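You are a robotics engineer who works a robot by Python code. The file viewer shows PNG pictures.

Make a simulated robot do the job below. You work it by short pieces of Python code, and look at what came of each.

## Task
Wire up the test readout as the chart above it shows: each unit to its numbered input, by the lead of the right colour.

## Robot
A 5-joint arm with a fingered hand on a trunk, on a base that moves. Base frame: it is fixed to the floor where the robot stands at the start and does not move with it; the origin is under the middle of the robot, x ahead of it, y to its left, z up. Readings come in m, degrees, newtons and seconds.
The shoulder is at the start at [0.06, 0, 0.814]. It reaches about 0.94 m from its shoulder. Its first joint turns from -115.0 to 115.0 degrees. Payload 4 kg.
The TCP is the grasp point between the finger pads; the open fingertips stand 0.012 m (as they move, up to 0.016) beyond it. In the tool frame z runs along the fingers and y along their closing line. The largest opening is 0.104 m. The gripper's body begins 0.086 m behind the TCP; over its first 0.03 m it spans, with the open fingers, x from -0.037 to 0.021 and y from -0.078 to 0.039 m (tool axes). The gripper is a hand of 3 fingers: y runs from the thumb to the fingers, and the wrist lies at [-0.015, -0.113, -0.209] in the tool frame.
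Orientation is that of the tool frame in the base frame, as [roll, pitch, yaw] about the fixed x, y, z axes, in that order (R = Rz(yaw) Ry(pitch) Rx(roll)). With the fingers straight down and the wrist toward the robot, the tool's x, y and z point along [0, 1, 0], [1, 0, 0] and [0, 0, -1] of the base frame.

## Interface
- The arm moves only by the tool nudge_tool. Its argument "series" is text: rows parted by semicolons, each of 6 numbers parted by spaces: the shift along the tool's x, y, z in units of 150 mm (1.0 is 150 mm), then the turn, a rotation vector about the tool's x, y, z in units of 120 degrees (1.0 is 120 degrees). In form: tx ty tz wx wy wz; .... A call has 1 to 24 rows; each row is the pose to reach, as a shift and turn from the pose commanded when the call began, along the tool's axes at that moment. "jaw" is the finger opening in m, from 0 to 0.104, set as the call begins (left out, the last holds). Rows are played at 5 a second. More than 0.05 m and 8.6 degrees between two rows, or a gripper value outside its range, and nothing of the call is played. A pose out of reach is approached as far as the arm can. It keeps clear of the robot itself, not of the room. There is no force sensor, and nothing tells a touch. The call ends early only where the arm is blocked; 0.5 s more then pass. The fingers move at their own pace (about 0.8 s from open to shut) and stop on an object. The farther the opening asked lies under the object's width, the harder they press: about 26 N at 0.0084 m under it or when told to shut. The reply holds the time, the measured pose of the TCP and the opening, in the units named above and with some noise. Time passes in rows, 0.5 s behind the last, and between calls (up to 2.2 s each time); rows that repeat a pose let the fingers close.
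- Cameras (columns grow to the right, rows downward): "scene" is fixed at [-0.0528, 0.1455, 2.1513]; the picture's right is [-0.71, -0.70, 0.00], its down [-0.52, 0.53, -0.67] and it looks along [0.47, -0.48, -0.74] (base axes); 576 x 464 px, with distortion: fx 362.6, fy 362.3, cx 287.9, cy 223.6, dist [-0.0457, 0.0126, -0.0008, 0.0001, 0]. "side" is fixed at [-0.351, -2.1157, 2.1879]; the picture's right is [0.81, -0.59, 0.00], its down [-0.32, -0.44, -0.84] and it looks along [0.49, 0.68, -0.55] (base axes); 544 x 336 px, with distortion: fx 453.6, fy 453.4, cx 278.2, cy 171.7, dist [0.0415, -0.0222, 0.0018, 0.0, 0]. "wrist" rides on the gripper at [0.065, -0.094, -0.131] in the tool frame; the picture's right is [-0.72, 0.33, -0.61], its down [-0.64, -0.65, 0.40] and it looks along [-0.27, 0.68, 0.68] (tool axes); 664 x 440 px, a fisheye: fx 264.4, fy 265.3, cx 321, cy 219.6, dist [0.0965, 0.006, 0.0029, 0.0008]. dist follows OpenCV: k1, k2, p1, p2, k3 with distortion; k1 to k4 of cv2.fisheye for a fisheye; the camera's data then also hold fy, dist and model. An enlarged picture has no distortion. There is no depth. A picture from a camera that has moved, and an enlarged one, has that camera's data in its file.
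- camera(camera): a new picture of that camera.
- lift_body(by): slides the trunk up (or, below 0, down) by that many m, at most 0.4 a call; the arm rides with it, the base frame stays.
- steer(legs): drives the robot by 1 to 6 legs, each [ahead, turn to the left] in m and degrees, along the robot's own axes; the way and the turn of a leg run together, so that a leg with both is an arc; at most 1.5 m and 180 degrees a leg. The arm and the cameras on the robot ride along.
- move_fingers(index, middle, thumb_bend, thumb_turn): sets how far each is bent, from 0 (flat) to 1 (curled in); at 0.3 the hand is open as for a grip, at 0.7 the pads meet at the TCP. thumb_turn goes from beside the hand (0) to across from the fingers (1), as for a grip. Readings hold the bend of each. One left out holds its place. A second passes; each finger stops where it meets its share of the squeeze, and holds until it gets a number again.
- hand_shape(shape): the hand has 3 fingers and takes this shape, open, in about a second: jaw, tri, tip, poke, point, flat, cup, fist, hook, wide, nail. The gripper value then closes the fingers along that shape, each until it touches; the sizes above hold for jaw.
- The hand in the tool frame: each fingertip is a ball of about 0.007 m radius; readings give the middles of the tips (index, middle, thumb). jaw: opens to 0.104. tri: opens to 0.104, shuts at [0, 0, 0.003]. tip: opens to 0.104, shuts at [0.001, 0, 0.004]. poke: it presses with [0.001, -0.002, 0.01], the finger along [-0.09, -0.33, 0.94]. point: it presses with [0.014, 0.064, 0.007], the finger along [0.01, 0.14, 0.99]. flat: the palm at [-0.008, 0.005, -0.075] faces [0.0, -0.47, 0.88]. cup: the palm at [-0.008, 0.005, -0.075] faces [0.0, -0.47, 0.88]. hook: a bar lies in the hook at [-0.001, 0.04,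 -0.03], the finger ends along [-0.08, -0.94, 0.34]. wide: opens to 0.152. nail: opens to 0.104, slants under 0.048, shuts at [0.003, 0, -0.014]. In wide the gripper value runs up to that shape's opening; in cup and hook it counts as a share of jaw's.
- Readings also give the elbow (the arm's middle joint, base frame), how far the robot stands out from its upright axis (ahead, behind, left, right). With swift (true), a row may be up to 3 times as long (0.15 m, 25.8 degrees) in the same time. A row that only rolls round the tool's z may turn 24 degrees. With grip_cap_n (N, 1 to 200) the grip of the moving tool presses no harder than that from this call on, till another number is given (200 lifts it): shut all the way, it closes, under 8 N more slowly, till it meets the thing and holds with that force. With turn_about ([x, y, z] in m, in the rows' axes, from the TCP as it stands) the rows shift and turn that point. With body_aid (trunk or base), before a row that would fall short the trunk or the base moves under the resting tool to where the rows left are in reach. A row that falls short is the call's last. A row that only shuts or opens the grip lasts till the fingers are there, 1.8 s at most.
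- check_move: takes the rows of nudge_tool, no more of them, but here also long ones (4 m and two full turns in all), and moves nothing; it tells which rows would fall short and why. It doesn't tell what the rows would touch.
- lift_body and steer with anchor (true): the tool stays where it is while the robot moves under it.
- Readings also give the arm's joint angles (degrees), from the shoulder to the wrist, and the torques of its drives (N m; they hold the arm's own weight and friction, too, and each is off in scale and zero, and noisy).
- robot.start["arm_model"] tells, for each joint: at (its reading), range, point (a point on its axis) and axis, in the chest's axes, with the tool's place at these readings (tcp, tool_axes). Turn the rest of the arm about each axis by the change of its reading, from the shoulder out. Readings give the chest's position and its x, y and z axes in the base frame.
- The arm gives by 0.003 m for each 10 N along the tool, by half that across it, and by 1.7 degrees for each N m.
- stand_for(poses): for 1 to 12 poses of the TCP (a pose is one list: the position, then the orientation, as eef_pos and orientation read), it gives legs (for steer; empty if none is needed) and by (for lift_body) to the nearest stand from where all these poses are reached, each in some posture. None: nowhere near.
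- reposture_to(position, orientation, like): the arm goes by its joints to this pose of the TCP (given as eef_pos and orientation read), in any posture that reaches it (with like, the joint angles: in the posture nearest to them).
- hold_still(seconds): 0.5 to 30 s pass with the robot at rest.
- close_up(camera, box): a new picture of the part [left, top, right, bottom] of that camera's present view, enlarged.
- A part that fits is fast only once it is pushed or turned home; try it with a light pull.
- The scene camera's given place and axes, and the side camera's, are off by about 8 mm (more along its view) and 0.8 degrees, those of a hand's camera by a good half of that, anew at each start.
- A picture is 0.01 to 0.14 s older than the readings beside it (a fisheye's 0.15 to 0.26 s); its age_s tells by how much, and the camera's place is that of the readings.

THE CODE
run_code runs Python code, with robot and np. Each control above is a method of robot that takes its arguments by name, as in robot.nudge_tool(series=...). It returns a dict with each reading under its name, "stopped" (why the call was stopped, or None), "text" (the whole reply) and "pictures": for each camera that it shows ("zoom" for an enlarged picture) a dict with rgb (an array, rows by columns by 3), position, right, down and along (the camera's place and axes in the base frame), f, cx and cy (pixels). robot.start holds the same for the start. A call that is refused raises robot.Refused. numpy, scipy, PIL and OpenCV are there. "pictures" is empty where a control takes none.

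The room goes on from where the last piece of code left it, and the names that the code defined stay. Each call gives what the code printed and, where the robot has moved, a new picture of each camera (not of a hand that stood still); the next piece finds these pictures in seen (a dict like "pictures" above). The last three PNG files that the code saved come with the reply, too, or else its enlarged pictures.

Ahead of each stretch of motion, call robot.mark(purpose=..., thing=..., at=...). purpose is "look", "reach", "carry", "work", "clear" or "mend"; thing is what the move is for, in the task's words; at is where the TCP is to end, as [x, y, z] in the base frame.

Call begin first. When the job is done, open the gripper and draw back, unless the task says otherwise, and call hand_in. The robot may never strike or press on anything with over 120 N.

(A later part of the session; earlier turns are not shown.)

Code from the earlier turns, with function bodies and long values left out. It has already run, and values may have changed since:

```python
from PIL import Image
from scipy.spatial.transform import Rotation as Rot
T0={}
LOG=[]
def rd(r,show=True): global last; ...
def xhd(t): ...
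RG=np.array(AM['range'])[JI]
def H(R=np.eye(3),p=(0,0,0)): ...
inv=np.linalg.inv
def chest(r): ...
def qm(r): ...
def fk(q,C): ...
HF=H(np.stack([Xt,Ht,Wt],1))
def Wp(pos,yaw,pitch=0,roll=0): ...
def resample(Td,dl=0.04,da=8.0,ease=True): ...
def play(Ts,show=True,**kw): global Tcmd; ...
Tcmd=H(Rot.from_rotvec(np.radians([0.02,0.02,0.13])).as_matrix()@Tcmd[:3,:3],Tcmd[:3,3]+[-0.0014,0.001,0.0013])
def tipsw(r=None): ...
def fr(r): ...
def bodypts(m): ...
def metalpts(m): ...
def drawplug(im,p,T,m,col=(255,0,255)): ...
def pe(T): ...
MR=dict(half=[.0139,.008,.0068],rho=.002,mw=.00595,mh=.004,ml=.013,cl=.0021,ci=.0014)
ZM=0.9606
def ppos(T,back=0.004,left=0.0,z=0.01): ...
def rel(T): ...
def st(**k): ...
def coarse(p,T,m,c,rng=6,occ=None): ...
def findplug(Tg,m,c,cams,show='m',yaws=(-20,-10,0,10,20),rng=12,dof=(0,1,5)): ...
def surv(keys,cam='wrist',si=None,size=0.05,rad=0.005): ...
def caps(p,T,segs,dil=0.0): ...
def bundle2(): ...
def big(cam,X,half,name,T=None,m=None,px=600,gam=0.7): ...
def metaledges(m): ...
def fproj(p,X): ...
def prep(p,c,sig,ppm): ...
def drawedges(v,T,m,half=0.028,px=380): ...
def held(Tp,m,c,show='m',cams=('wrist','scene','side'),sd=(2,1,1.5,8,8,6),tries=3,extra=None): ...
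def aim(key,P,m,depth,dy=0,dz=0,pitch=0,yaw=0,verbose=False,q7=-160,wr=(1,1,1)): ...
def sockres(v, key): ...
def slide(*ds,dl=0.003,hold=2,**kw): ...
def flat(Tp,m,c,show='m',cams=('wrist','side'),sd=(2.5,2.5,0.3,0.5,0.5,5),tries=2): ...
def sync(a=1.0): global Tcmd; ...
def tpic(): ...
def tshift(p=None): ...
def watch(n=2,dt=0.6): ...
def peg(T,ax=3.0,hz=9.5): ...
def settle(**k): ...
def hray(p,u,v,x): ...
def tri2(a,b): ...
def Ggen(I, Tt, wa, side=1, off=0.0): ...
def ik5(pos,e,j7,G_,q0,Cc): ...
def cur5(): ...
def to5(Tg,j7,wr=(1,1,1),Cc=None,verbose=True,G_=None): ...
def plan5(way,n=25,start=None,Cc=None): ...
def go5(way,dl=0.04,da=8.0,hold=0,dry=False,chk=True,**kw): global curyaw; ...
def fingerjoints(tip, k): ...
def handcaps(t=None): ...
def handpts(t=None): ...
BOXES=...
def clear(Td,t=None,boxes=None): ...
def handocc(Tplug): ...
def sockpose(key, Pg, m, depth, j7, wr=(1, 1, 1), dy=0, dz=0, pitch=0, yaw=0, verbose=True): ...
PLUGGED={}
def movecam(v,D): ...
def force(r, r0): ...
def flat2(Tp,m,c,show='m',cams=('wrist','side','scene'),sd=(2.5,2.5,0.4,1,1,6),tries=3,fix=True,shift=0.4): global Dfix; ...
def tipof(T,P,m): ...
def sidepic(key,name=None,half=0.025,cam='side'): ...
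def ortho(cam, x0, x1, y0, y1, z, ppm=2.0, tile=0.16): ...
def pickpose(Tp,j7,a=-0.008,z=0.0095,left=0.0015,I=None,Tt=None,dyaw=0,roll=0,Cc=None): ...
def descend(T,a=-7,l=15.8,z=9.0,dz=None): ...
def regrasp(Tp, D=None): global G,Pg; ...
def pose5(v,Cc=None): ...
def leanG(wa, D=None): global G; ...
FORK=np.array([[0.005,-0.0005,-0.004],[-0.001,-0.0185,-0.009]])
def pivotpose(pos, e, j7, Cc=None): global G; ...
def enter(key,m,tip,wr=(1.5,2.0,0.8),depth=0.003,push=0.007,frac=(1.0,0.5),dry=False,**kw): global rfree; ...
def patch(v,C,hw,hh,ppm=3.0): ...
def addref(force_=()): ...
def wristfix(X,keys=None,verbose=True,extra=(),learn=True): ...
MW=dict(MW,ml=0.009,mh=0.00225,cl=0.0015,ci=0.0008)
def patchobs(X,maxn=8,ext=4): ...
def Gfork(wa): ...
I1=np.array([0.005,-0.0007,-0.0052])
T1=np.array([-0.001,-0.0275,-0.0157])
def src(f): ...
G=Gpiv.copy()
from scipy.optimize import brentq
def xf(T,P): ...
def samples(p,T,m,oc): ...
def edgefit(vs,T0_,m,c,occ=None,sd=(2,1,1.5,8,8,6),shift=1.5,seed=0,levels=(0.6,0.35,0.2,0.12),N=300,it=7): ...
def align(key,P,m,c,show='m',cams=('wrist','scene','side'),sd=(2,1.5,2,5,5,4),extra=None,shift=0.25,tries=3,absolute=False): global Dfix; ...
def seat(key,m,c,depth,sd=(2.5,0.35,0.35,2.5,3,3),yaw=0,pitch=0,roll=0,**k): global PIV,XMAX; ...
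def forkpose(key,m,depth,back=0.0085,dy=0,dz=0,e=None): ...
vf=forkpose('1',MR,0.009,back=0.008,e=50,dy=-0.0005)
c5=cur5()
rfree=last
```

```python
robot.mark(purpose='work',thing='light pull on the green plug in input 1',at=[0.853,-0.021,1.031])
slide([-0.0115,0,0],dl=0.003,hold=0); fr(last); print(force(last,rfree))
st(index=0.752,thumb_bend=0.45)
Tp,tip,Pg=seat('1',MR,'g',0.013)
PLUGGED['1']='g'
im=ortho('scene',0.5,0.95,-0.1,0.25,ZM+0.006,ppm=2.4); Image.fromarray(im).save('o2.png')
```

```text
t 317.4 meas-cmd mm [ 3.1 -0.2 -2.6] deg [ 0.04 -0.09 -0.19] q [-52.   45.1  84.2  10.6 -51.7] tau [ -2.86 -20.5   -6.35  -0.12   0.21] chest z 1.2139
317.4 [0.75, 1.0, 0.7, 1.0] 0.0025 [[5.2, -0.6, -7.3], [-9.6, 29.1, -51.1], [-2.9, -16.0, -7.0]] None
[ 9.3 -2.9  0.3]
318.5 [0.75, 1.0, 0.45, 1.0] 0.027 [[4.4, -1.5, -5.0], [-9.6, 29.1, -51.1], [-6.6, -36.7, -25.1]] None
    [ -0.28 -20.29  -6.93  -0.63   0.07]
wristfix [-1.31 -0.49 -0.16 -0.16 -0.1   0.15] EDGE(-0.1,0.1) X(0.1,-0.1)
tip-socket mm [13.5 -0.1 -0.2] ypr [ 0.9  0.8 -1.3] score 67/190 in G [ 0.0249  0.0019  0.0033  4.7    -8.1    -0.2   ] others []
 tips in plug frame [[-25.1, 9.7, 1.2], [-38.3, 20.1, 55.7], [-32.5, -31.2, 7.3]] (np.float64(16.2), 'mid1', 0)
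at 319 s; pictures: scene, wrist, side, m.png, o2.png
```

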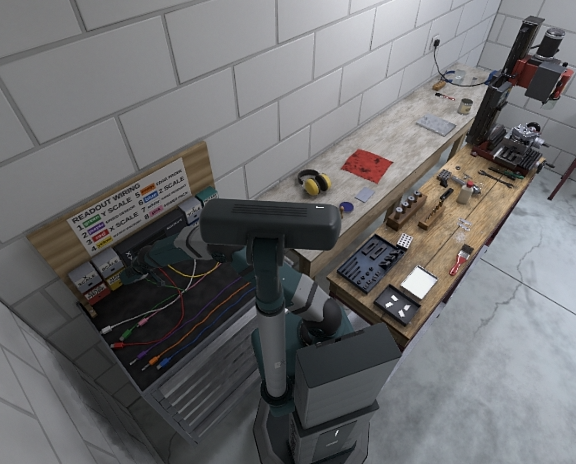

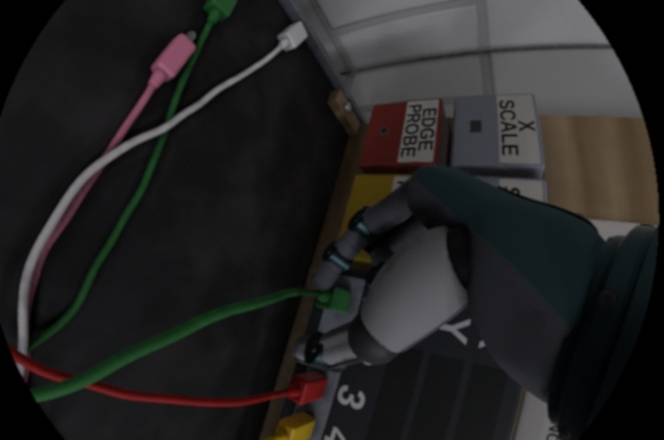

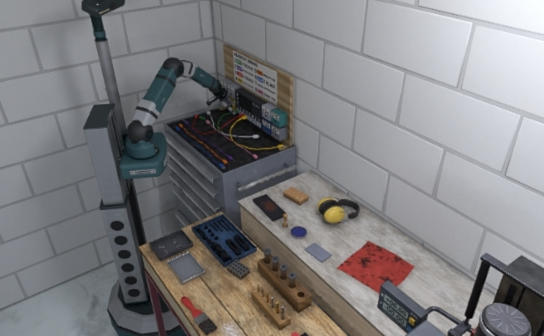

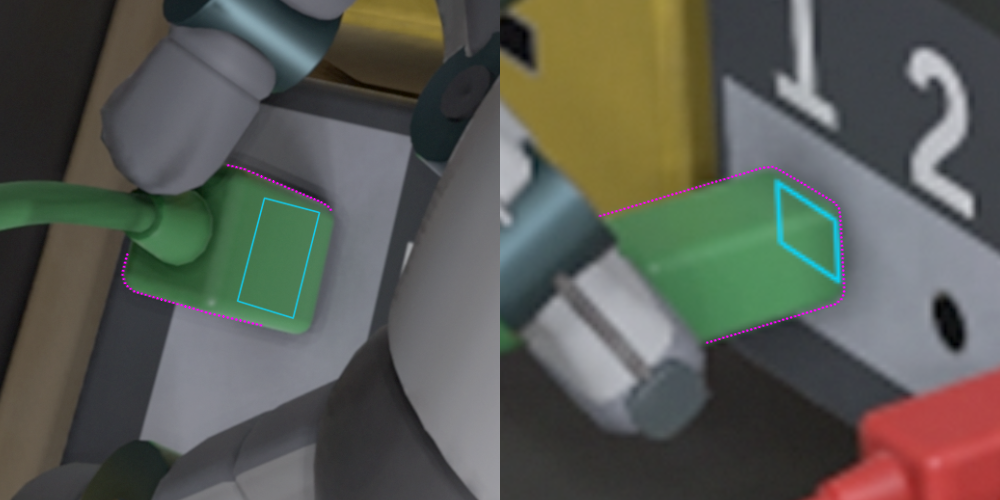

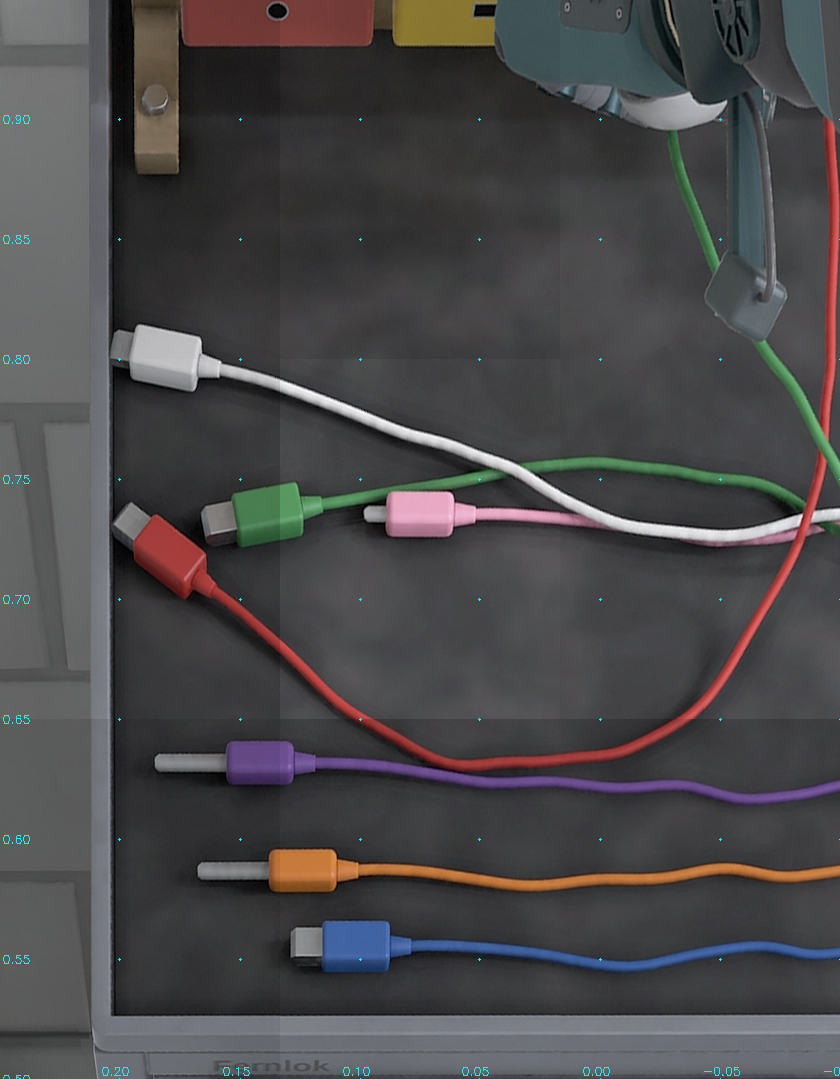

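```python
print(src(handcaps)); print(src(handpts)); print(RG, I1, T1)
Tw=findplug(Wp([0.80,0.181,ZM+0.0062],80),MW,'w',('scene','side'))
r=robot.close_up(camera='side',box=[150,20,300,160]); Image.fromarray(r['pictures']['zoom']['rgb']).save('s1.png')
r=robot.close_up(camera='scene',box=[0,200,200,400]); Image.fromarray(r['pictures']['zoom']['rgb']).save('s2.png')
```

```text
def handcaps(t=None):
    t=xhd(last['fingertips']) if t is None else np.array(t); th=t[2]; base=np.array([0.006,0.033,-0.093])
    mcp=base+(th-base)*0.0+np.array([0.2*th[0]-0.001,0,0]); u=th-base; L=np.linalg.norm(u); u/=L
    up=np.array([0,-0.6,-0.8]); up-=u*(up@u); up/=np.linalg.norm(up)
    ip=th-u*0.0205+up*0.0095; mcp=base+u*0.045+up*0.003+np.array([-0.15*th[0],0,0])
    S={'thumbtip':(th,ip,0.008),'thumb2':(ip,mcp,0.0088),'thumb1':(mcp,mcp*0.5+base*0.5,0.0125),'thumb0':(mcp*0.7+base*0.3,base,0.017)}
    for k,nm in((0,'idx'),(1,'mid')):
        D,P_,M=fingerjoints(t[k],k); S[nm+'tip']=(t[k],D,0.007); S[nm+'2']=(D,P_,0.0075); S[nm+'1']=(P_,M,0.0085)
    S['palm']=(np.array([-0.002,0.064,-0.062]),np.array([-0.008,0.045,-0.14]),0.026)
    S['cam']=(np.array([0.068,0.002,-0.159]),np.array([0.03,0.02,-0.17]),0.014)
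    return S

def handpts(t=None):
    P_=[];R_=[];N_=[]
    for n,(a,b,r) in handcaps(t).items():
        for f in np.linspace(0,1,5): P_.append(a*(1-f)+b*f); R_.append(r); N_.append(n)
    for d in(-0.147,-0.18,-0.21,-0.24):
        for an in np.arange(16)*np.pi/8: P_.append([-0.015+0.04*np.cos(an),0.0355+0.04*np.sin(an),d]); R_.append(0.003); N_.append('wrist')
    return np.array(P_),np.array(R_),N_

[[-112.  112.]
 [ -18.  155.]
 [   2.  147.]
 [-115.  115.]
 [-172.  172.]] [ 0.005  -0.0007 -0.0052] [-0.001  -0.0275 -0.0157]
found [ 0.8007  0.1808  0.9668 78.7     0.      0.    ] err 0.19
at 319 s; pictures: m.png, s1.png, s2.png
```

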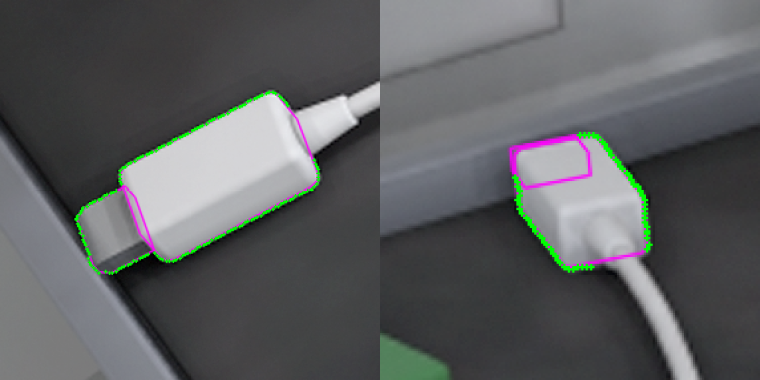

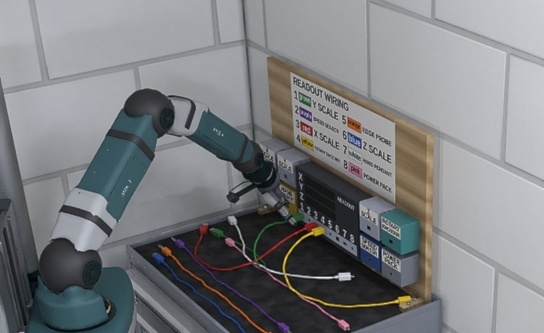

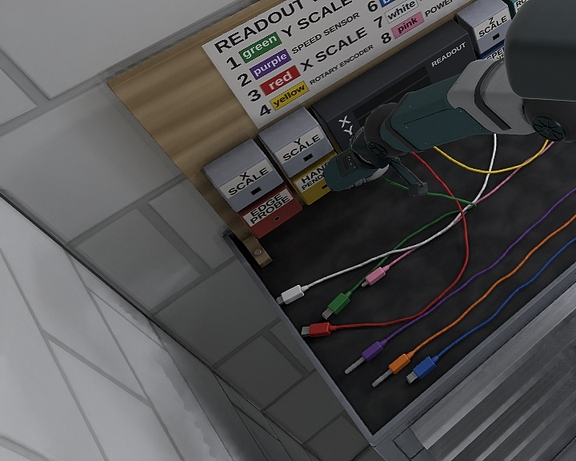

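```python
def ray(p,u,v):
    d=np.array(p['along'])+np.array(p['right'])*(u-p['cx'])/p['f']+np.array(p['down'])*(v-p['cy'])/p['f']; return np.array(p['position']),d
pa=robot.close_up(camera='side',box=[150,20,300,160])['pictures']['zoom']; pb=robot.close_up(camera='scene',box=[0,200,200,400])['pictures']['zoom']
o1,d1=ray(pa,246,60); o2,d2=ray(pb,60,243)
s=np.linalg.solve(np.c_[d1[:2],-d2[:2]],(o2-o1)[:2]); print('corner',o1+s[0]*d1,o2+s[1]*d2)
BOXES['rimL']=([0.5,0.203,0.5],[1.0,0.215,ZM+0.016]); BOXES['footL']=([0.872,0.172,0.9],[0.95,0.195,ZM+0.022])
def pickpose(Tp,j7,a=-0.008,z=0.0095,left=0.0015,I=None,Tt=None,dyaw=0,roll=0,Cc=None,side=1):
    I=I1 if I is None else I; Tt=T1 if Tt is None else Tt
    pos=xf(Tp,[a,left*side,0])[0]; pos[2]=ZM+z; yaw=pe(Tp)[3]+dyaw; Cc=chest(last) if Cc is None else Cc
    def f(wa):
        G_=Ggen(I,Tt,wa,side); v=to5(Wp(pos,yaw,0,roll),j7,(1,1,1),Cc,False,G_); q,_=ik5(v[:3],v[3],v[4],G_,np.array([0,40,80.]),Cc)
        return np.linalg.norm(Rot.from_matrix(Wp(pos,yaw,0,roll)[:3,:3].T@(fk(q,Cc)@G_)[:3,:3]).as_rotvec()),G_,v,q
    from scipy.optimize import minimize_scalar
    s=minimize_scalar(lambda w:f(w)[0],bounds=(-0.6,0.82),method='bounded',options={'xatol':2e-3}); e,G_,v,q=f(s.x)
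    print('wa %.2f residual %.1f deg'%(s.x,np.degrees(e)),'e,j7',np.round(v[3:],1),'q',np.round(q,1),'G',pe(fk(q,Cc)@G_))
    return G_,v
Gw_,vw=pickpose(Tw,55,a=-0.005,side=-1)
Gsave=G.copy(); G=Gw_; T=pose5(vw); print(clear([T]), 'cam',xf(T,[0.065,-0.094,-0.131]))
for pos,e,j in (([0.78,0.08,ZM+0.011],85,125),([0.78,0.08,ZM+0.011],75,120),([0.80,0.10,ZM+0.011],75,120),([0.80,0.10,ZM+0.011],65,115),([0.76,0.1,ZM+0.011],88,125)):
    T=pose5([*pos,e,j]); q,er=ik5(np.array(pos),e,j,G,qm(last),chest(last)); print(pos,e,j,pe(T@G),np.round(q),round(er*1000,1),{k:(v[0],v[1]) for k,v in clear([T]).items() if k in('panel','mat')})
G=Gsave
```

```text
corner [0.9697 0.3749 1.2917] [0.9697 0.3749 1.1466]
wa 0.36 residual 0.0 deg e,j7 [59.5 62.2] q [-61.9  60.9  65.3  23.3  62.2] G [ 0.8012  0.1756  0.9701 78.7    -0.      0.    ]
{'panel': (np.float64(23.1), 'palm', 0), 'board': (np.float64(69.1), 'palm', 0), 'mat': (np.float64(1.9), 'idxtip', 0), 'rimL': (np.float64(19.1), 'thumbtip', 0), 'footL': (np.float64(23.2), 'idx1', 0)} cam [[0.7761 0.1748 1.1325]]
[0.78, 0.08, 0.9716] 85 125 [ 0.78    0.08    0.9716 16.6    16.3    23.8   ] [-58.  54.  75.  46. 125.] 0.0 {'panel': (np.float64(44.9), 'cam'), 'mat': (np.float64(-5.8), 'idx2')}
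[0.78, 0.08, 0.9716] 75 120 [ 0.78    0.08    0.9716 21.4     6.4    24.8   ] [-58.  50.  85.  30. 120.] 0.0 {'panel': (np.float64(66.8), 'cam'), 'mat': (np.float64(-7.3), 'idx2')}
[0.8, 0.1, 0.9716] 75 120 [ 0.8     0.1     0.9716 22.      6.4    24.8   ] [-58.  54.  77.  34. 120.] 0.0 {'panel': (np.float64(46.4), 'cam'), 'mat': (np.float64(-7.3), 'idx2')}
[0.8, 0.1, 0.9716] 65 115 [ 0.8     0.1     0.9716 26.5    -3.8    24.1   ] [-58.  52.  85.  18. 115.] 0.0 {'panel': (np.float64(69.3), 'cam'), 'mat': (np.float64(-11.0), 'mid1')}
[0.76, 0.1, 0.9716] 88 125 [ 0.76    0.1     0.9716 18.7    19.3    23.    ] [-60.  55.  73.  51. 125.] 0.0 {'panel': (np.float64(57.1), 'cam'), 'mat': (np.float64(-5.1), 'idx2')}
at 319 s; pictures: 3157_zoom.png, 3158_zoom.png
```

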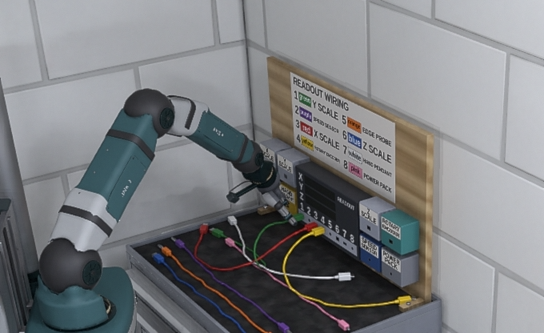

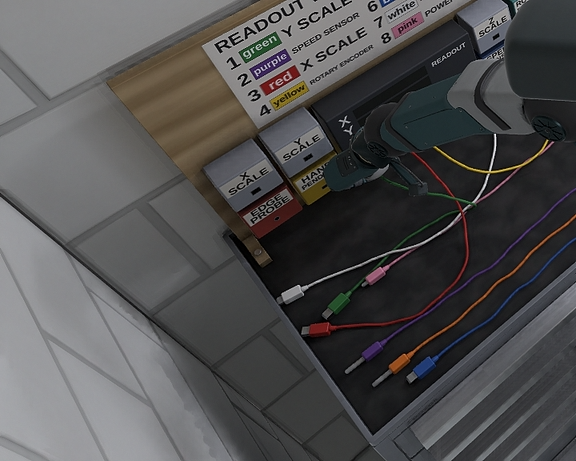

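```python
BOXES['wallL']=([0.0,0.372,0.0],[1.0,0.5,2.0])
G=Gw_.copy(); c5=cur5(); print(np.round(c5,3))
robot.mark(purpose='reach',thing='white lead, left plug',at=[0.80,0.176,0.97])
way=[c5+[-0.012,0,0.03,0,3],[0.805,0.06,1.075,56,0],[0.797,0.15,1.03,59,50],vw+[0,0,0.022,0,0]]
go5(way,dry=True)
go5(way,hold=3)
Tw1=flat2(Tw,MW,'w')
```

```text
[  0.851  -0.026   1.032  49.997 -51.822]
ok True worst mm 0.0 qmin [-62.  39.  66.  11. -52.] qmax [-52.  59.  88.  28.  62.] end [ 0.8012  0.1756  0.9921 78.7    -0.      0.    ]
clear mm {'panel': (np.float64(17.4), 'mid1', 0), 'board': (np.float64(63.4), 'mid1', 0), 'mat': (np.float64(23.9), 'idxtip', 99), 'rimL': (np.float64(25.1), 'thumbtip', 99), 'footL': (np.float64(30.4), 'idx1', 99), 'wallL': (np.float64(179.3), 'cam', 99)}
clear mm {'panel': (np.float64(17.4), 'mid1', 0), 'board': (np.float64(63.4), 'mid1', 0), 'mat': (np.float64(23.9), 'idxtip', 99), 'rimL': (np.float64(25.1), 'thumbtip', 99), 'footL': (np.float64(30.4), 'idx1', 99), 'wallL': (np.float64(179.3), 'cam', 99)}
t 322.2 meas-cmd mm [ 2.   2.2 -1.9] deg [ 0.1   0.02 -0.17] q [-61.9  59.1  64.9  25.3  62.5] tau [ -0.87 -22.43  -7.45  -0.55   0.04] chest z 1.2142
wristfix [-0.96  0.78  0.94  0.01 -0.28  0.02] EDGE(-0.4,-0.0) HAND(0.1,-0.0) X(0.1,0.0)
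plug [ 0.8005  0.1809  0.9669 78.3    -0.2     0.5   ] score 323/574 [array([0.3, 0.2]), array([0. , 0.1])] []
 tips in plug frame [[-2.0, -16.1, 23.8], [-5.4, 20.8, 26.3]] above mat [30.  32.7] true-cmd [ 1.  3. -1.]
at 322 s; pictures: scene, wrist, side, m.png
```

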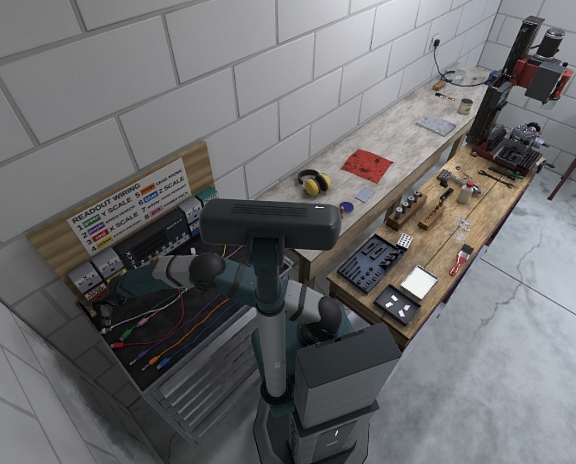

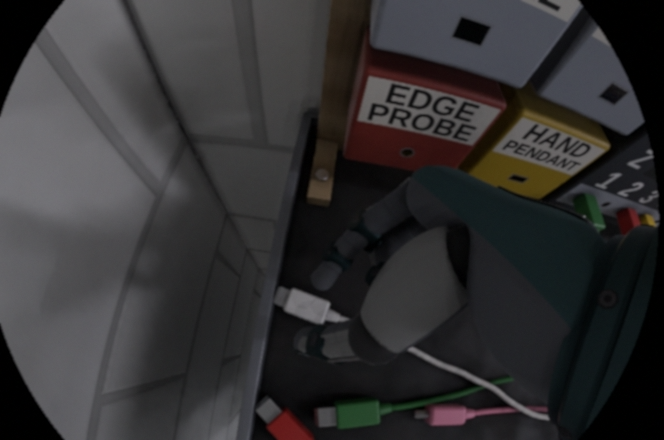

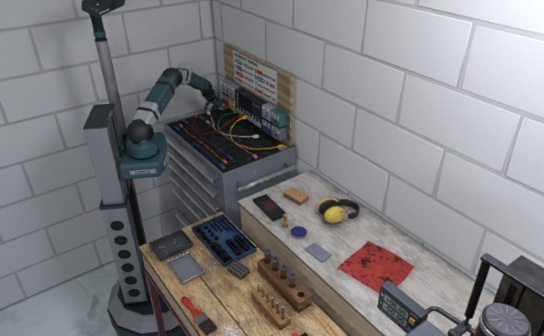

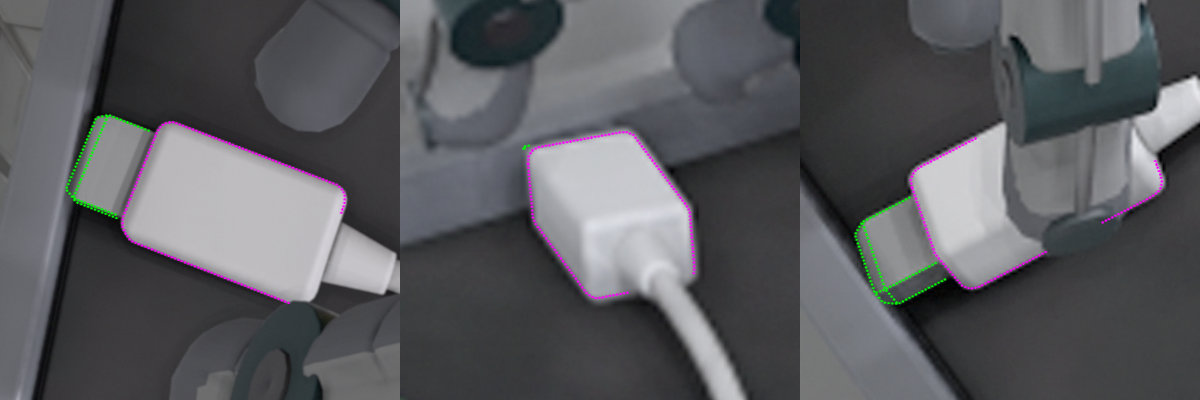

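```python
def descend(T,a=-7,l=15.3,z=9.0,side=1,dl=0.007,**kw):
    tw=xf(Dfix,tipsw()); r_=xf(inv(T),tw)*1000; d=T[:3,:3]@np.array([a-r_[0,0],l*side-r_[0,1],0])/1000; d[2]=0
    zc=xf(Tcmd,np.array(last['fingertips']))[0,2]; zm=tw[0,2]; dz=ZM+z/1000-(zc+zm)/2
    ax=T[:3,0]*(d@T[:3,0]); la=d-ax; out=la if side*la@T[:3,1]>0 else 0*la
    return slide(ax+out+[0,0,dz*0.5],la-out+[0,0,dz*0.5],dl=dl,hold=0,**kw)
descend(Tw1,a=-4,l=15.3,z=8.8,side=-1,grip_cap_n=12)
st(thumb_bend=0.64)
Tw1=flat2(Tw1,MW,'w')
```

```text
t 323.4 meas-cmd mm [1.7 1.1 0.1] deg [ 0.1   0.02 -0.17] q [-61.8  61.   65.2  23.2  62.3] tau [ -0.38 -22.69  -7.27  -0.51   0.06] chest z 1.2142
324.6 [0.74, 1.0, 0.67, 1.0] 0.0118 [[7.0, 0.9, -3.5], [-9.6, 29.1, -51.1], [-2.6, -23.1, -12.8]] None
    [ -1.02 -21.56  -6.5   -0.65   0.03]
wristfix [-1.81  1.28  0.48 -0.15 -0.12 -0.18] EDGE(-0.1,-0.1) HAND(0.1,0.1)
plug [ 0.8061  0.1811  0.9667 81.4     0.9    -0.3   ] score 228/440 [array([0.3, 0.2]), array([0.1, 0.4])] []
 tips in plug frame [[-4.6, -11.7, 4.9], [-6.8, 15.5, 3.0]] above mat [11.1  9.1] true-cmd [-0.4  2.8  1.4]
at 325 s; pictures: scene, wrist, side, m.png
```

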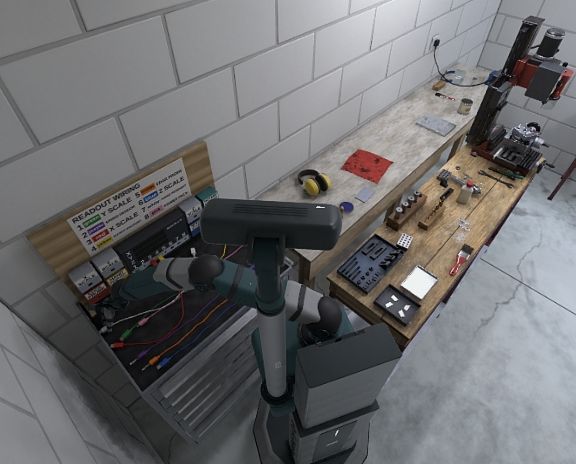

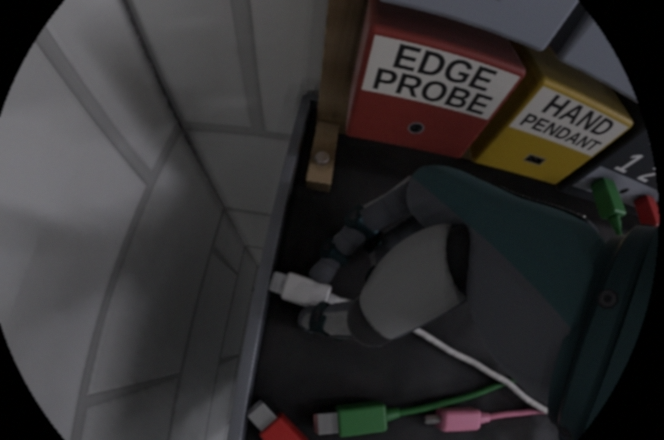

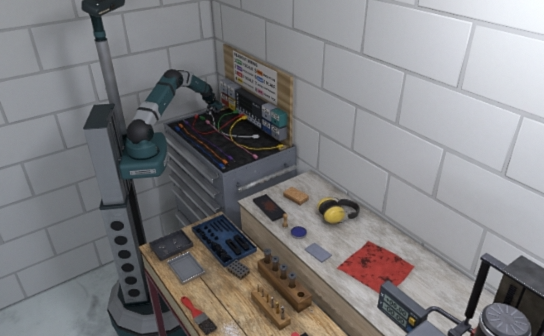

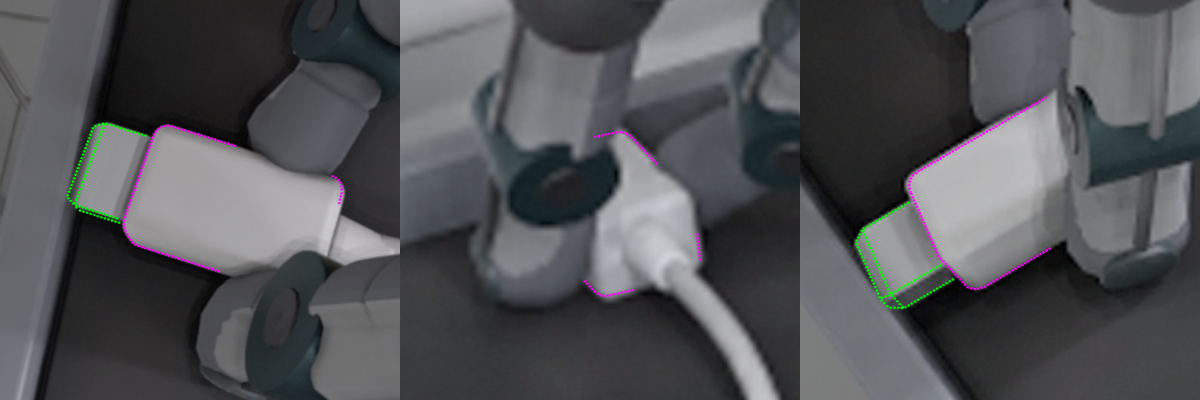

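```python
regrasp(Tw1,Dfix)
def laypose(x,y,yaw,e,m,j0=130,margin=0.001):
    v=np.array([x,y,ZM+0.02,e,j0],float)
    v[4]=brentq(lambda j:pe(pose5([*v[:4],j])@G@Pg)[3]-yaw,j0-45,min(j0+40,171),xtol=0.1)
    T=pose5(v); cm=clear([T])['mat'][0]/1000; pl=min(xf(T@G@Pg,bodypts(m))[:,2].min(),xf(T@G@Pg,metalpts(m))[:,2].min())-ZM
    v[2]-=cm-margin; T=pose5(v); q,er=ik5(v[:3],v[3],v[4],G,qm(last),chest(last))
    print(np.round(v,4),'plug',pe(T@G@Pg),'lowest point of plug mm %.1f'%((pl-cm+margin)*1000),'q',np.round(q),round(er*1000,1),{k:(float(c[0]),c[1]) for k,c in clear([T]).items() if k in('panel','mat')}); return v
for x,e in ((0.82,70),(0.82,78),(0.81,82),(0.80,86),(0.79,90)): laypose(x,0.09,8,e,MW)
```

```text
w in plug frame [ 0.355 -0.373 -0.857] pinch a,u [-5.7  3.9]
[  0.82     0.09     0.9816  70.     138.5455] plug [ 0.8252  0.0928  0.978   8.      2.4    31.5   ] lowest point of plug mm 8.2 q [-58.  52.  80.  28. 139.] 0.0 {'panel': (46.2, 'cam'), 'mat': (1.0, 'mid1')}
[  0.82     0.09     0.9784  78.     138.1503] plug [ 0.8247  0.0925  0.974   8.      9.7    28.4   ] lowest point of plug mm 3.0 q [-58.  56.  71.  41. 138.] 0.0 {'panel': (27.3, 'cam'), 'mat': (1.0, 'idx2')}
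[  0.81     0.09     0.9773  82.     138.2051] plug [ 0.8144  0.0924  0.9726  8.     13.4    26.8   ] lowest point of plug mm 0.9 q [-59.  56.  69.  47. 138.] 0.0 {'panel': (27.6, 'cam'), 'mat': (1.0, 'idx2')}
[  0.8      0.09     0.9761  86.     138.2309] plug [ 0.8041  0.0923  0.971   8.     17.1    25.2   ] lowest point of plug mm -1.1 q [-59.  57.  67.  52. 138.] 0.0 {'panel': (28.1, 'cam'), 'mat': (1.0, 'idx2')}
[  0.79     0.09     0.9749  90.     138.0947] plug [ 0.7938  0.0921  0.9695  8.     20.8    23.5   ] lowest point of plug mm -3.1 q [-59.  58.  64.  58. 138.] 0.0 {'panel': (28.7, 'cam'), 'mat': (1.0, 'idx2')}
at 325 s; pictures: none, as the robot has not moved
```

```python
vl=laypose(0.81,0.06,4,82,MW,j0=138,margin=0.0015); c5=cur5()
robot.mark(purpose='carry',thing='white lead, left plug, laid facing the panel',at=[0.81,0.06,0.975])
way=[c5+[-0.002,-0.012,0.018,1,2],[0.795,0.11,1.0,72,105],vl+[-0.004,0.003,0.012,0,-2],vl]
go5(way,dl=0.03,chk=False)
st(thumb_bend=0.45)
big('scene',vl[:3],0.07,'b1',px=500); big('side',vl[:3],0.05,'b2',px=500)
```

```text
[  0.81     0.06     0.9778  82.     140.2647] plug [ 0.8146  0.0621  0.9731  4.     13.6    27.1   ] lowest point of plug mm 1.4 q [-56.  54.  74.  44. 140.] 0.0 {'panel': (30.3, 'cam'), 'mat': (1.5, 'idx2')}
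clear mm {'panel': (np.float64(24.3), 'palm', 0), 'board': (np.float64(70.3), 'palm', 0), 'mat': (np.float64(-0.3), 'thumbtip', 0), 'rimL': (np.float64(21.1), 'thumbtip', 0), 'footL': (np.float64(25.0), 'idx1', 0), 'wallL': (np.float64(181.0), 'cam', 0)}
t 327.8 meas-cmd mm [ 1.9  0.7 -1.2] deg [-0.12 -0.04 -0.02] q [-56.5  54.   73.8  44.2 140.3] tau [ -0.21 -21.26  -6.91  -0.25   0.04] chest z 1.2142
329.0 [0.75, 1.0, 0.51, 1.0] 0.0233 [[4.8, -0.5, -5.4], [-9.6, 29.1, -51.1], [-5.1, -33.5, -23.2]] None
    [ -0.17 -21.5   -6.62  -0.18   0.03]
at 329 s; pictures: scene, wrist, side, b1.png, b2.png
```

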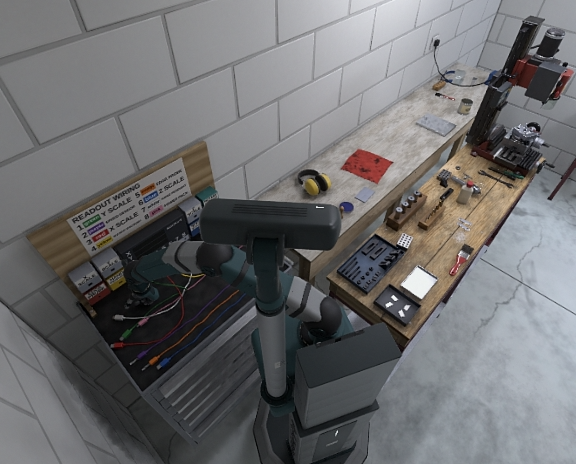

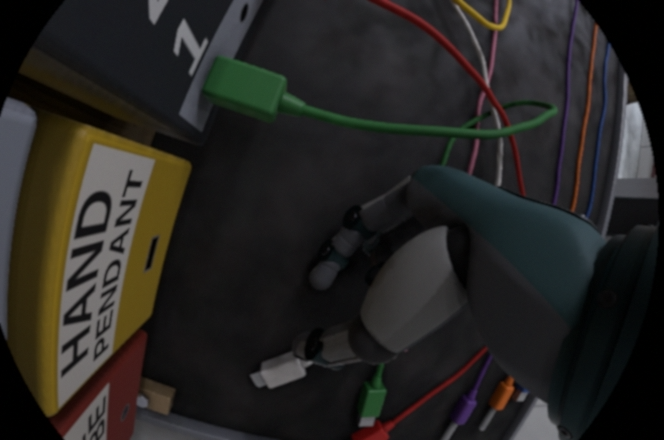

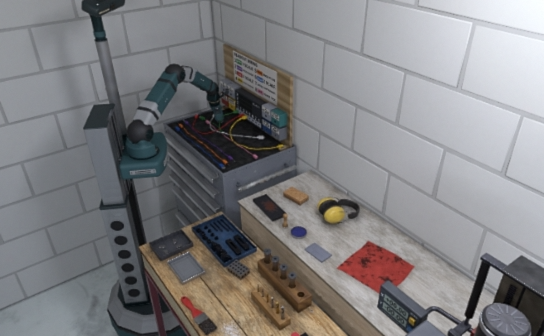

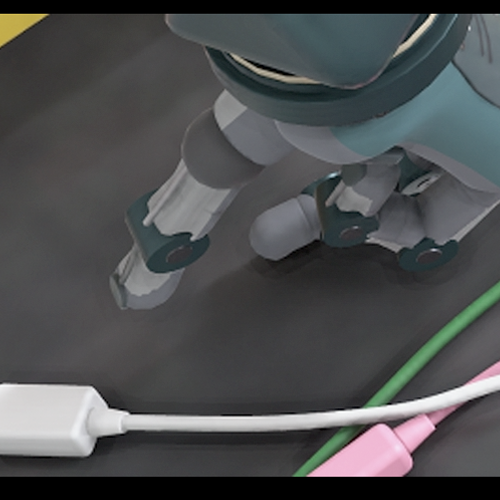

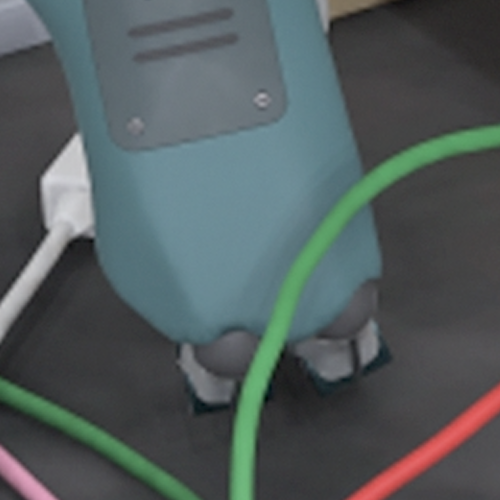

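```python
for L_ in LOG[-4:]:
    t=xhd(L_['fingertips'])*1000; print(L_['time_s'],L_['bend'],np.round(t[0],1),np.round(t[2],1),'gap %.1f'%np.linalg.norm(t[0]-t[2]))
im=ortho('scene',0.6,0.95,-0.15,0.25,ZM+0.006,ppm=2.4); Image.fromarray(im).save('o2.png')
```

```text
323.4 [0.75, 1.0, 0.55, 1.0] [ 4.4 -1.5 -5. ] [ -4.7 -33.3 -21.9] gap 37.2
324.6 [0.74, 1.0, 0.67, 1.0] [ 7.   0.9 -3.5] [ -2.6 -23.1 -12.8] gap 27.4
327.8 [0.74, 1.0, 0.67, 1.0] [ 9.2 -0.5 -4.9] [ -4.1 -22.9 -12.4] gap 27.0
329.0 [0.75, 1.0, 0.51, 1.0] [ 4.8 -0.5 -5.4] [ -5.1 -33.5 -23.2] gap 38.8
at 329 s; pictures: o2.png
```

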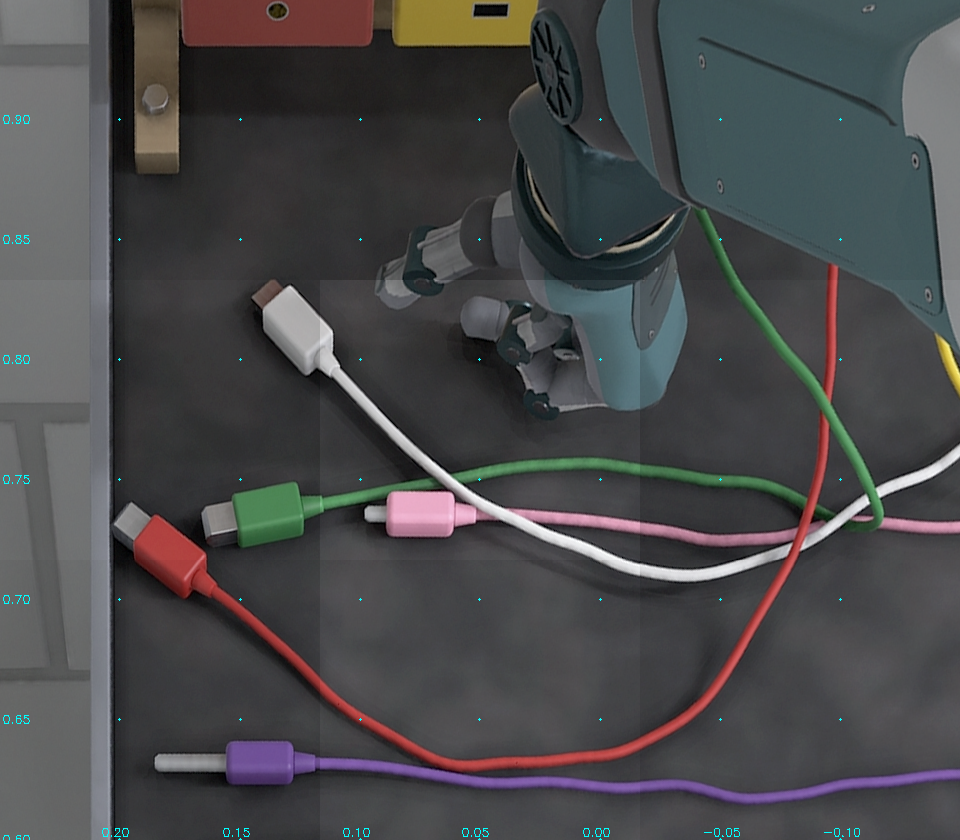

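```python
Tw=findplug(Wp([0.812,0.126,ZM+0.0062],38),MW,'w',('scene','wrist'))
Tend=Wp([0.834,0.066,ZM+0.0062],2)
Gn,vn=pickpose(Tend,-55,a=-0.005,z=0.0085,left=0)
G=Gn.copy(); c5=cur5(); print(np.round(c5,3))
# start: index tip beside the plug's left side
It=xf(Tw,[-0.004,0.016,0])[0]; It[2]=ZM+0.0085
vs_=vn.copy()
for i in range(3): vs_[:3]+=It-xf(pose5(vs_)@HF,I1)[0]
print(np.round(vs_,4),pe(pose5(vs_)@G),clear([pose5(vs_)]))
way=[c5+[-0.012,0.008,0.035,-2,-4],[0.765,0.10,1.05,66,70],[0.775,0.118,1.035,50,-20],vs_+[0,0,0.024,0,0]]
_=go5(way,dry=True)
```

```text
found [ 0.8117  0.1257  0.9668 41.8     0.      0.    ] err 0.20
wa 0.62 residual 0.0 deg e,j7 [ 44.6 -55.2] q [-59.9  52.8  84.   -2.2 -55.2] G [0.829  0.0658 0.9691 2.     0.     0.    ]
[  0.811   0.065   0.981  81.969 140.258]
[  0.7999   0.1201   0.9691  44.5814 -55.2337] [0.7999 0.1201 0.9691 7.1    0.     0.    ] {'panel': (np.float64(83.5), 'mid1', 0), 'board': (np.float64(128.3), 'thumbtip', 0), 'mat': (np.float64(1.8), 'idxtip', 0), 'rimL': (np.float64(26.9), 'idx1', 0), 'footL': (np.float64(64.9), 'mid1', 0), 'wallL': (np.float64(178.2), 'palm', 0)}
ok True worst mm 0.0 qmin [-65.  43.  75.   1. -55.] qmax [-56.  53.  85.  44. 140.] end [0.7999 0.1201 0.9931 7.1    0.     0.    ]
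clear mm {'panel': (np.float64(30.3), 'cam', 0), 'board': (np.float64(76.3), 'cam', 0), 'mat': (np.float64(2.7), 'idx2', 0), 'rimL': (np.float64(40.2), 'idx1', 99), 'footL': (np.float64(72.7), 'idx2', 99), 'wallL': (np.float64(178.2), 'palm', 99)}
at 329 s; pictures: m.png
```

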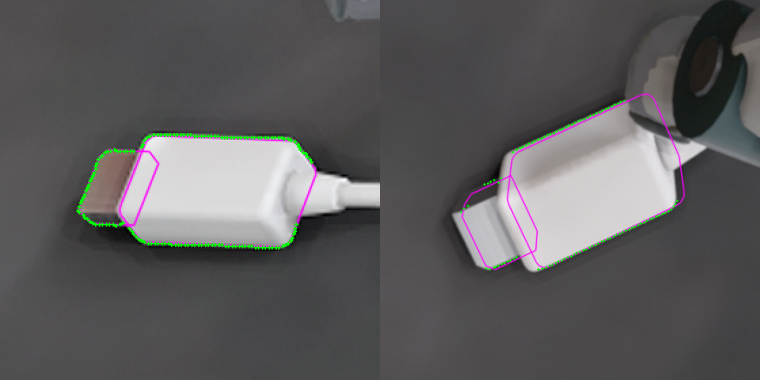

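```python
robot.mark(purpose='reach',thing='white lead, left plug',at=[0.80,0.12,0.969])
go5(way,hold=2,da=8.4)
Tw1=flat2(Tw,MW,'w')
```

```text
clear mm {'panel': (np.float64(30.3), 'cam', 0), 'board': (np.float64(76.3), 'cam', 0), 'mat': (np.float64(2.7), 'idx2', 0), 'rimL': (np.float64(40.2), 'idx1', 99), 'footL': (np.float64(72.7), 'idx2', 99), 'wallL': (np.float64(178.2), 'palm', 99)}
t 335.2 meas-cmd mm [ 0.   0.6 -1. ] deg [ 0.1  -0.21  0.02] q [-65.   51.   82.8   0.5 -55.3] tau [ -0.34 -21.74  -6.5   -0.75   0.12] chest z 1.2142
wristfix [-0.07  0.1   0.21 -0.01 -0.02  0.01] X(0.0,-0.0)
plug [ 0.8136  0.1261  0.9683 42.8    -0.5    -0.4   ] score 104/244 [array([-0.7,  0.7])] []
 tips in plug frame [[-5.8, 17.4, 23.0], [-27.3, -13.3, 29.7]] above mat [30.5 37.2] true-cmd [-0.   0.7 -0.8]
at 335 s; pictures: scene, wrist, side, m.png
```

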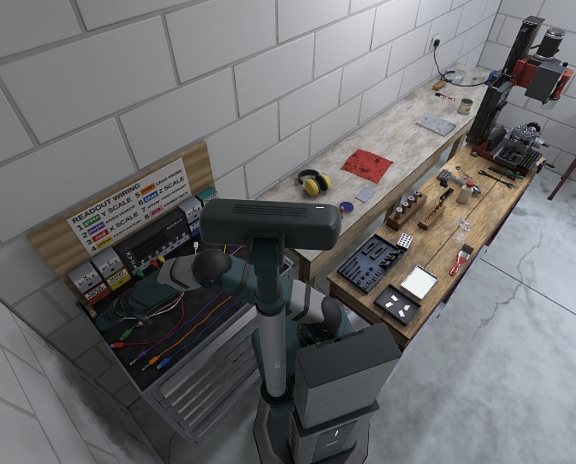

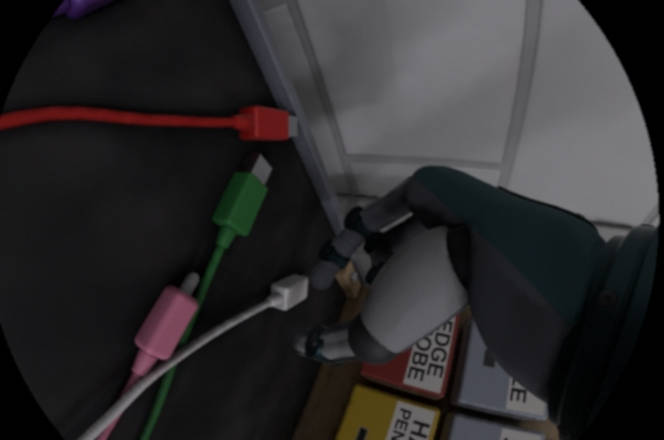

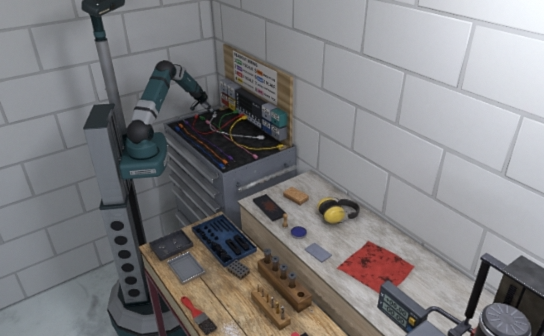

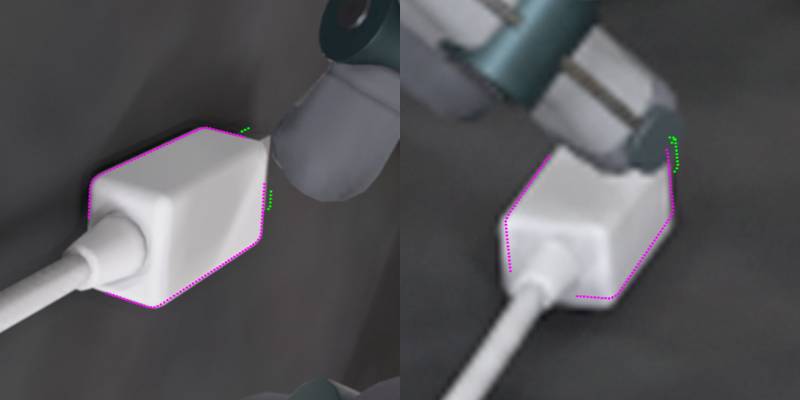

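```python
robot.mark(purpose='work',thing='white lead, left plug, swept to face the panel',at=[0.829,0.066,0.969])
c5=cur5(); zi=(xf(Tcmd,np.array(last['fingertips']))[0,2]+xf(Dfix,tipsw())[0,2])/2; dz=ZM+0.0082-zi
w0=c5+[0,0,dz,0,0]; we=vn.copy(); we[2]=w0[2]
wm=(w0+we)/2+[0.0045,0.0025,0,0,0]
print(np.round([w0,wm,we],4))
Td=plan5([w0+[0,0,0.003,0,0]],n=6)[0]; Td2=plan5([wm,we],start=w0,n=15)[0]
Ts=resample([Tcmd]+Td[1:],0.008,8,ease=False)+[Td2[0]]+resample(Td2,0.008,8)
print(clear(Ts)['mat'],len(Ts))
play(Ts+[Ts[-1]])
Tw1=flat2(Wp([0.835,0.068,ZM+0.0062],5),MW,'w',sd=(5,2.5,0.4,1,1,9),tries=4)
```

```text
[[  0.7999   0.1201   0.9704  44.5788 -55.2327]
 [  0.8189   0.0955   0.9704  44.5801 -55.2332]
 [  0.829    0.0658   0.9704  44.5814 -55.2337]]
(np.float64(1.6), 'idxtip', 12) 13
t 338.1 meas-cmd mm [ 2.4 -0.  -0.5] deg [ 0.08 -0.21  0.06] q [-60.   53.   83.4  -2.  -55.2] tau [ -0.08 -21.51  -6.44  -0.71   0.09] chest z 1.2142
wristfix [-1.87  1.5  -0.97  0.15 -0.1   0.04] HAND(-0.1,-0.1) Y(0.0,0.0)
plug [ 0.843   0.0713  0.9666 15.4    -0.      0.1   ] score 114/248 [array([0.4, 0.9])] []
 tips in plug frame [[-11.5, 13.8, 1.1], [-19.7, -22.8, 7.8]] above mat [ 7.1 13.8] true-cmd [ 0.5  1.4 -1.5]
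at 338 s; pictures: scene, wrist, side, m.png
```

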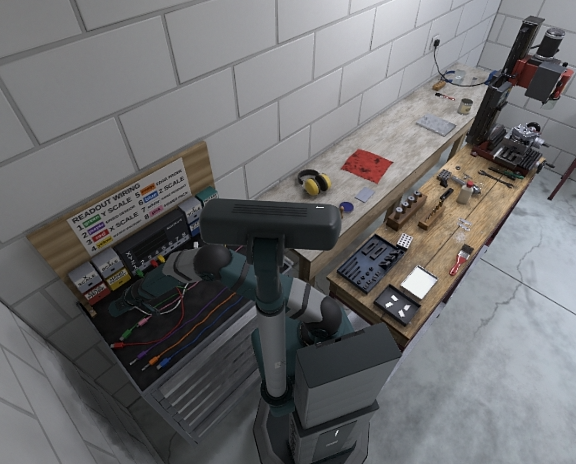

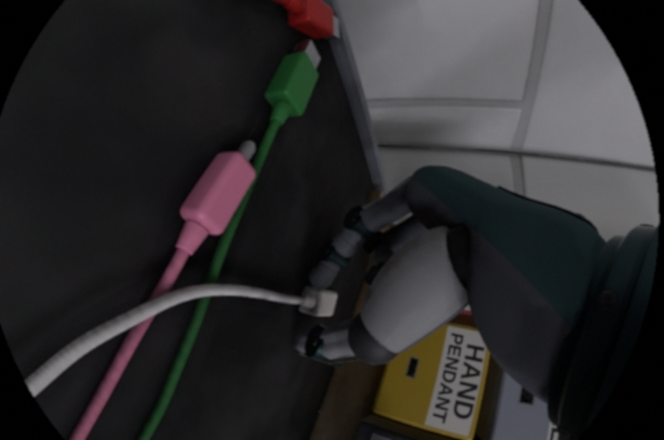

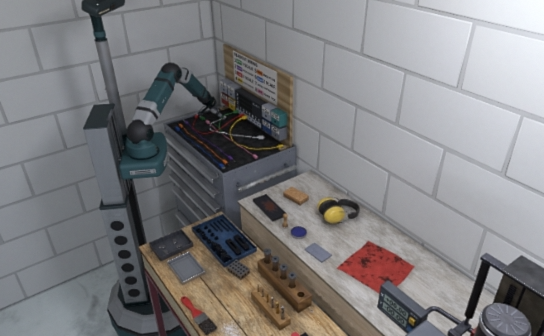

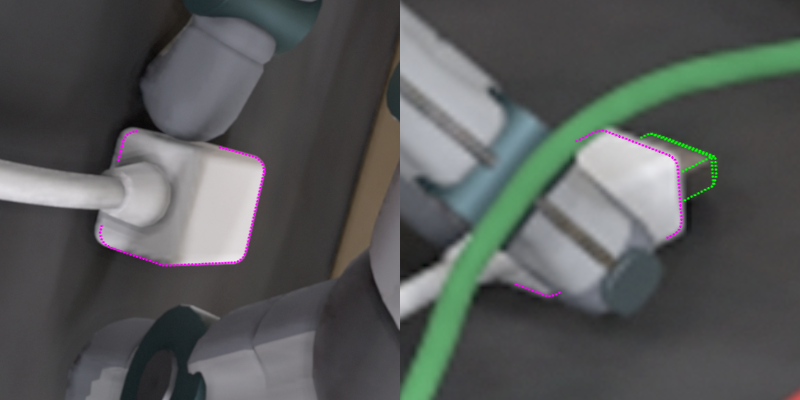

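```python
c5=cur5(); go5([c5+[0.0104,-0.0161,0.0008,0,0]],dl=0.007,chk=False,grip_cap_n=18)
st(index=0.76,thumb_bend=0.66)
Tw1=flat2(Wp([0.847,0.0526,ZM+0.0062],3),MW,'w',sd=(3,2.5,0.6,2,2,6),tries=4)
```

```text
clear mm {'panel': (np.float64(39.0), 'mid1', 24), 'board': (np.float64(84.3), 'mid1', 24), 'mat': (np.float64(1.6), 'idxtip', 0), 'rimL': (np.float64(76.3), 'idx1', 0), 'footL': (np.float64(66.1), 'mid1', 0), 'wallL': (np.float64(229.1), 'palm', 0)}
t 339.3 meas-cmd mm [ 2.4 -0.3 -1.2] deg [ 0.02 -0.1   0.08] q [-58.4  53.   83.1  -1.6 -55.3] tau [ -0.16 -21.72  -6.31  -0.79   0.03] chest z 1.2142
340.5 [0.74, 1.0, 0.68, 1.0] 0.0109 [[7.8, 1.3, -2.1], [-9.6, 29.1, -51.1], [-3.7, -22.2, -11.2]] None
    [ -0.91 -18.92  -5.52  -0.14   0.13]
no panel features seen
plug [ 0.8542  0.0552  0.9685  7.3    -0.7     0.7   ] score 89/235 [array([-0.3,  1.1])] []
 tips in plug frame [[-11.8, 15.9, 0.9], [-10.0, -11.6, 4.8]] above mat [ 8.8 12.4] true-cmd [1.7 1.1 1.2]
at 340 s; pictures: scene, wrist, side, m.png
```

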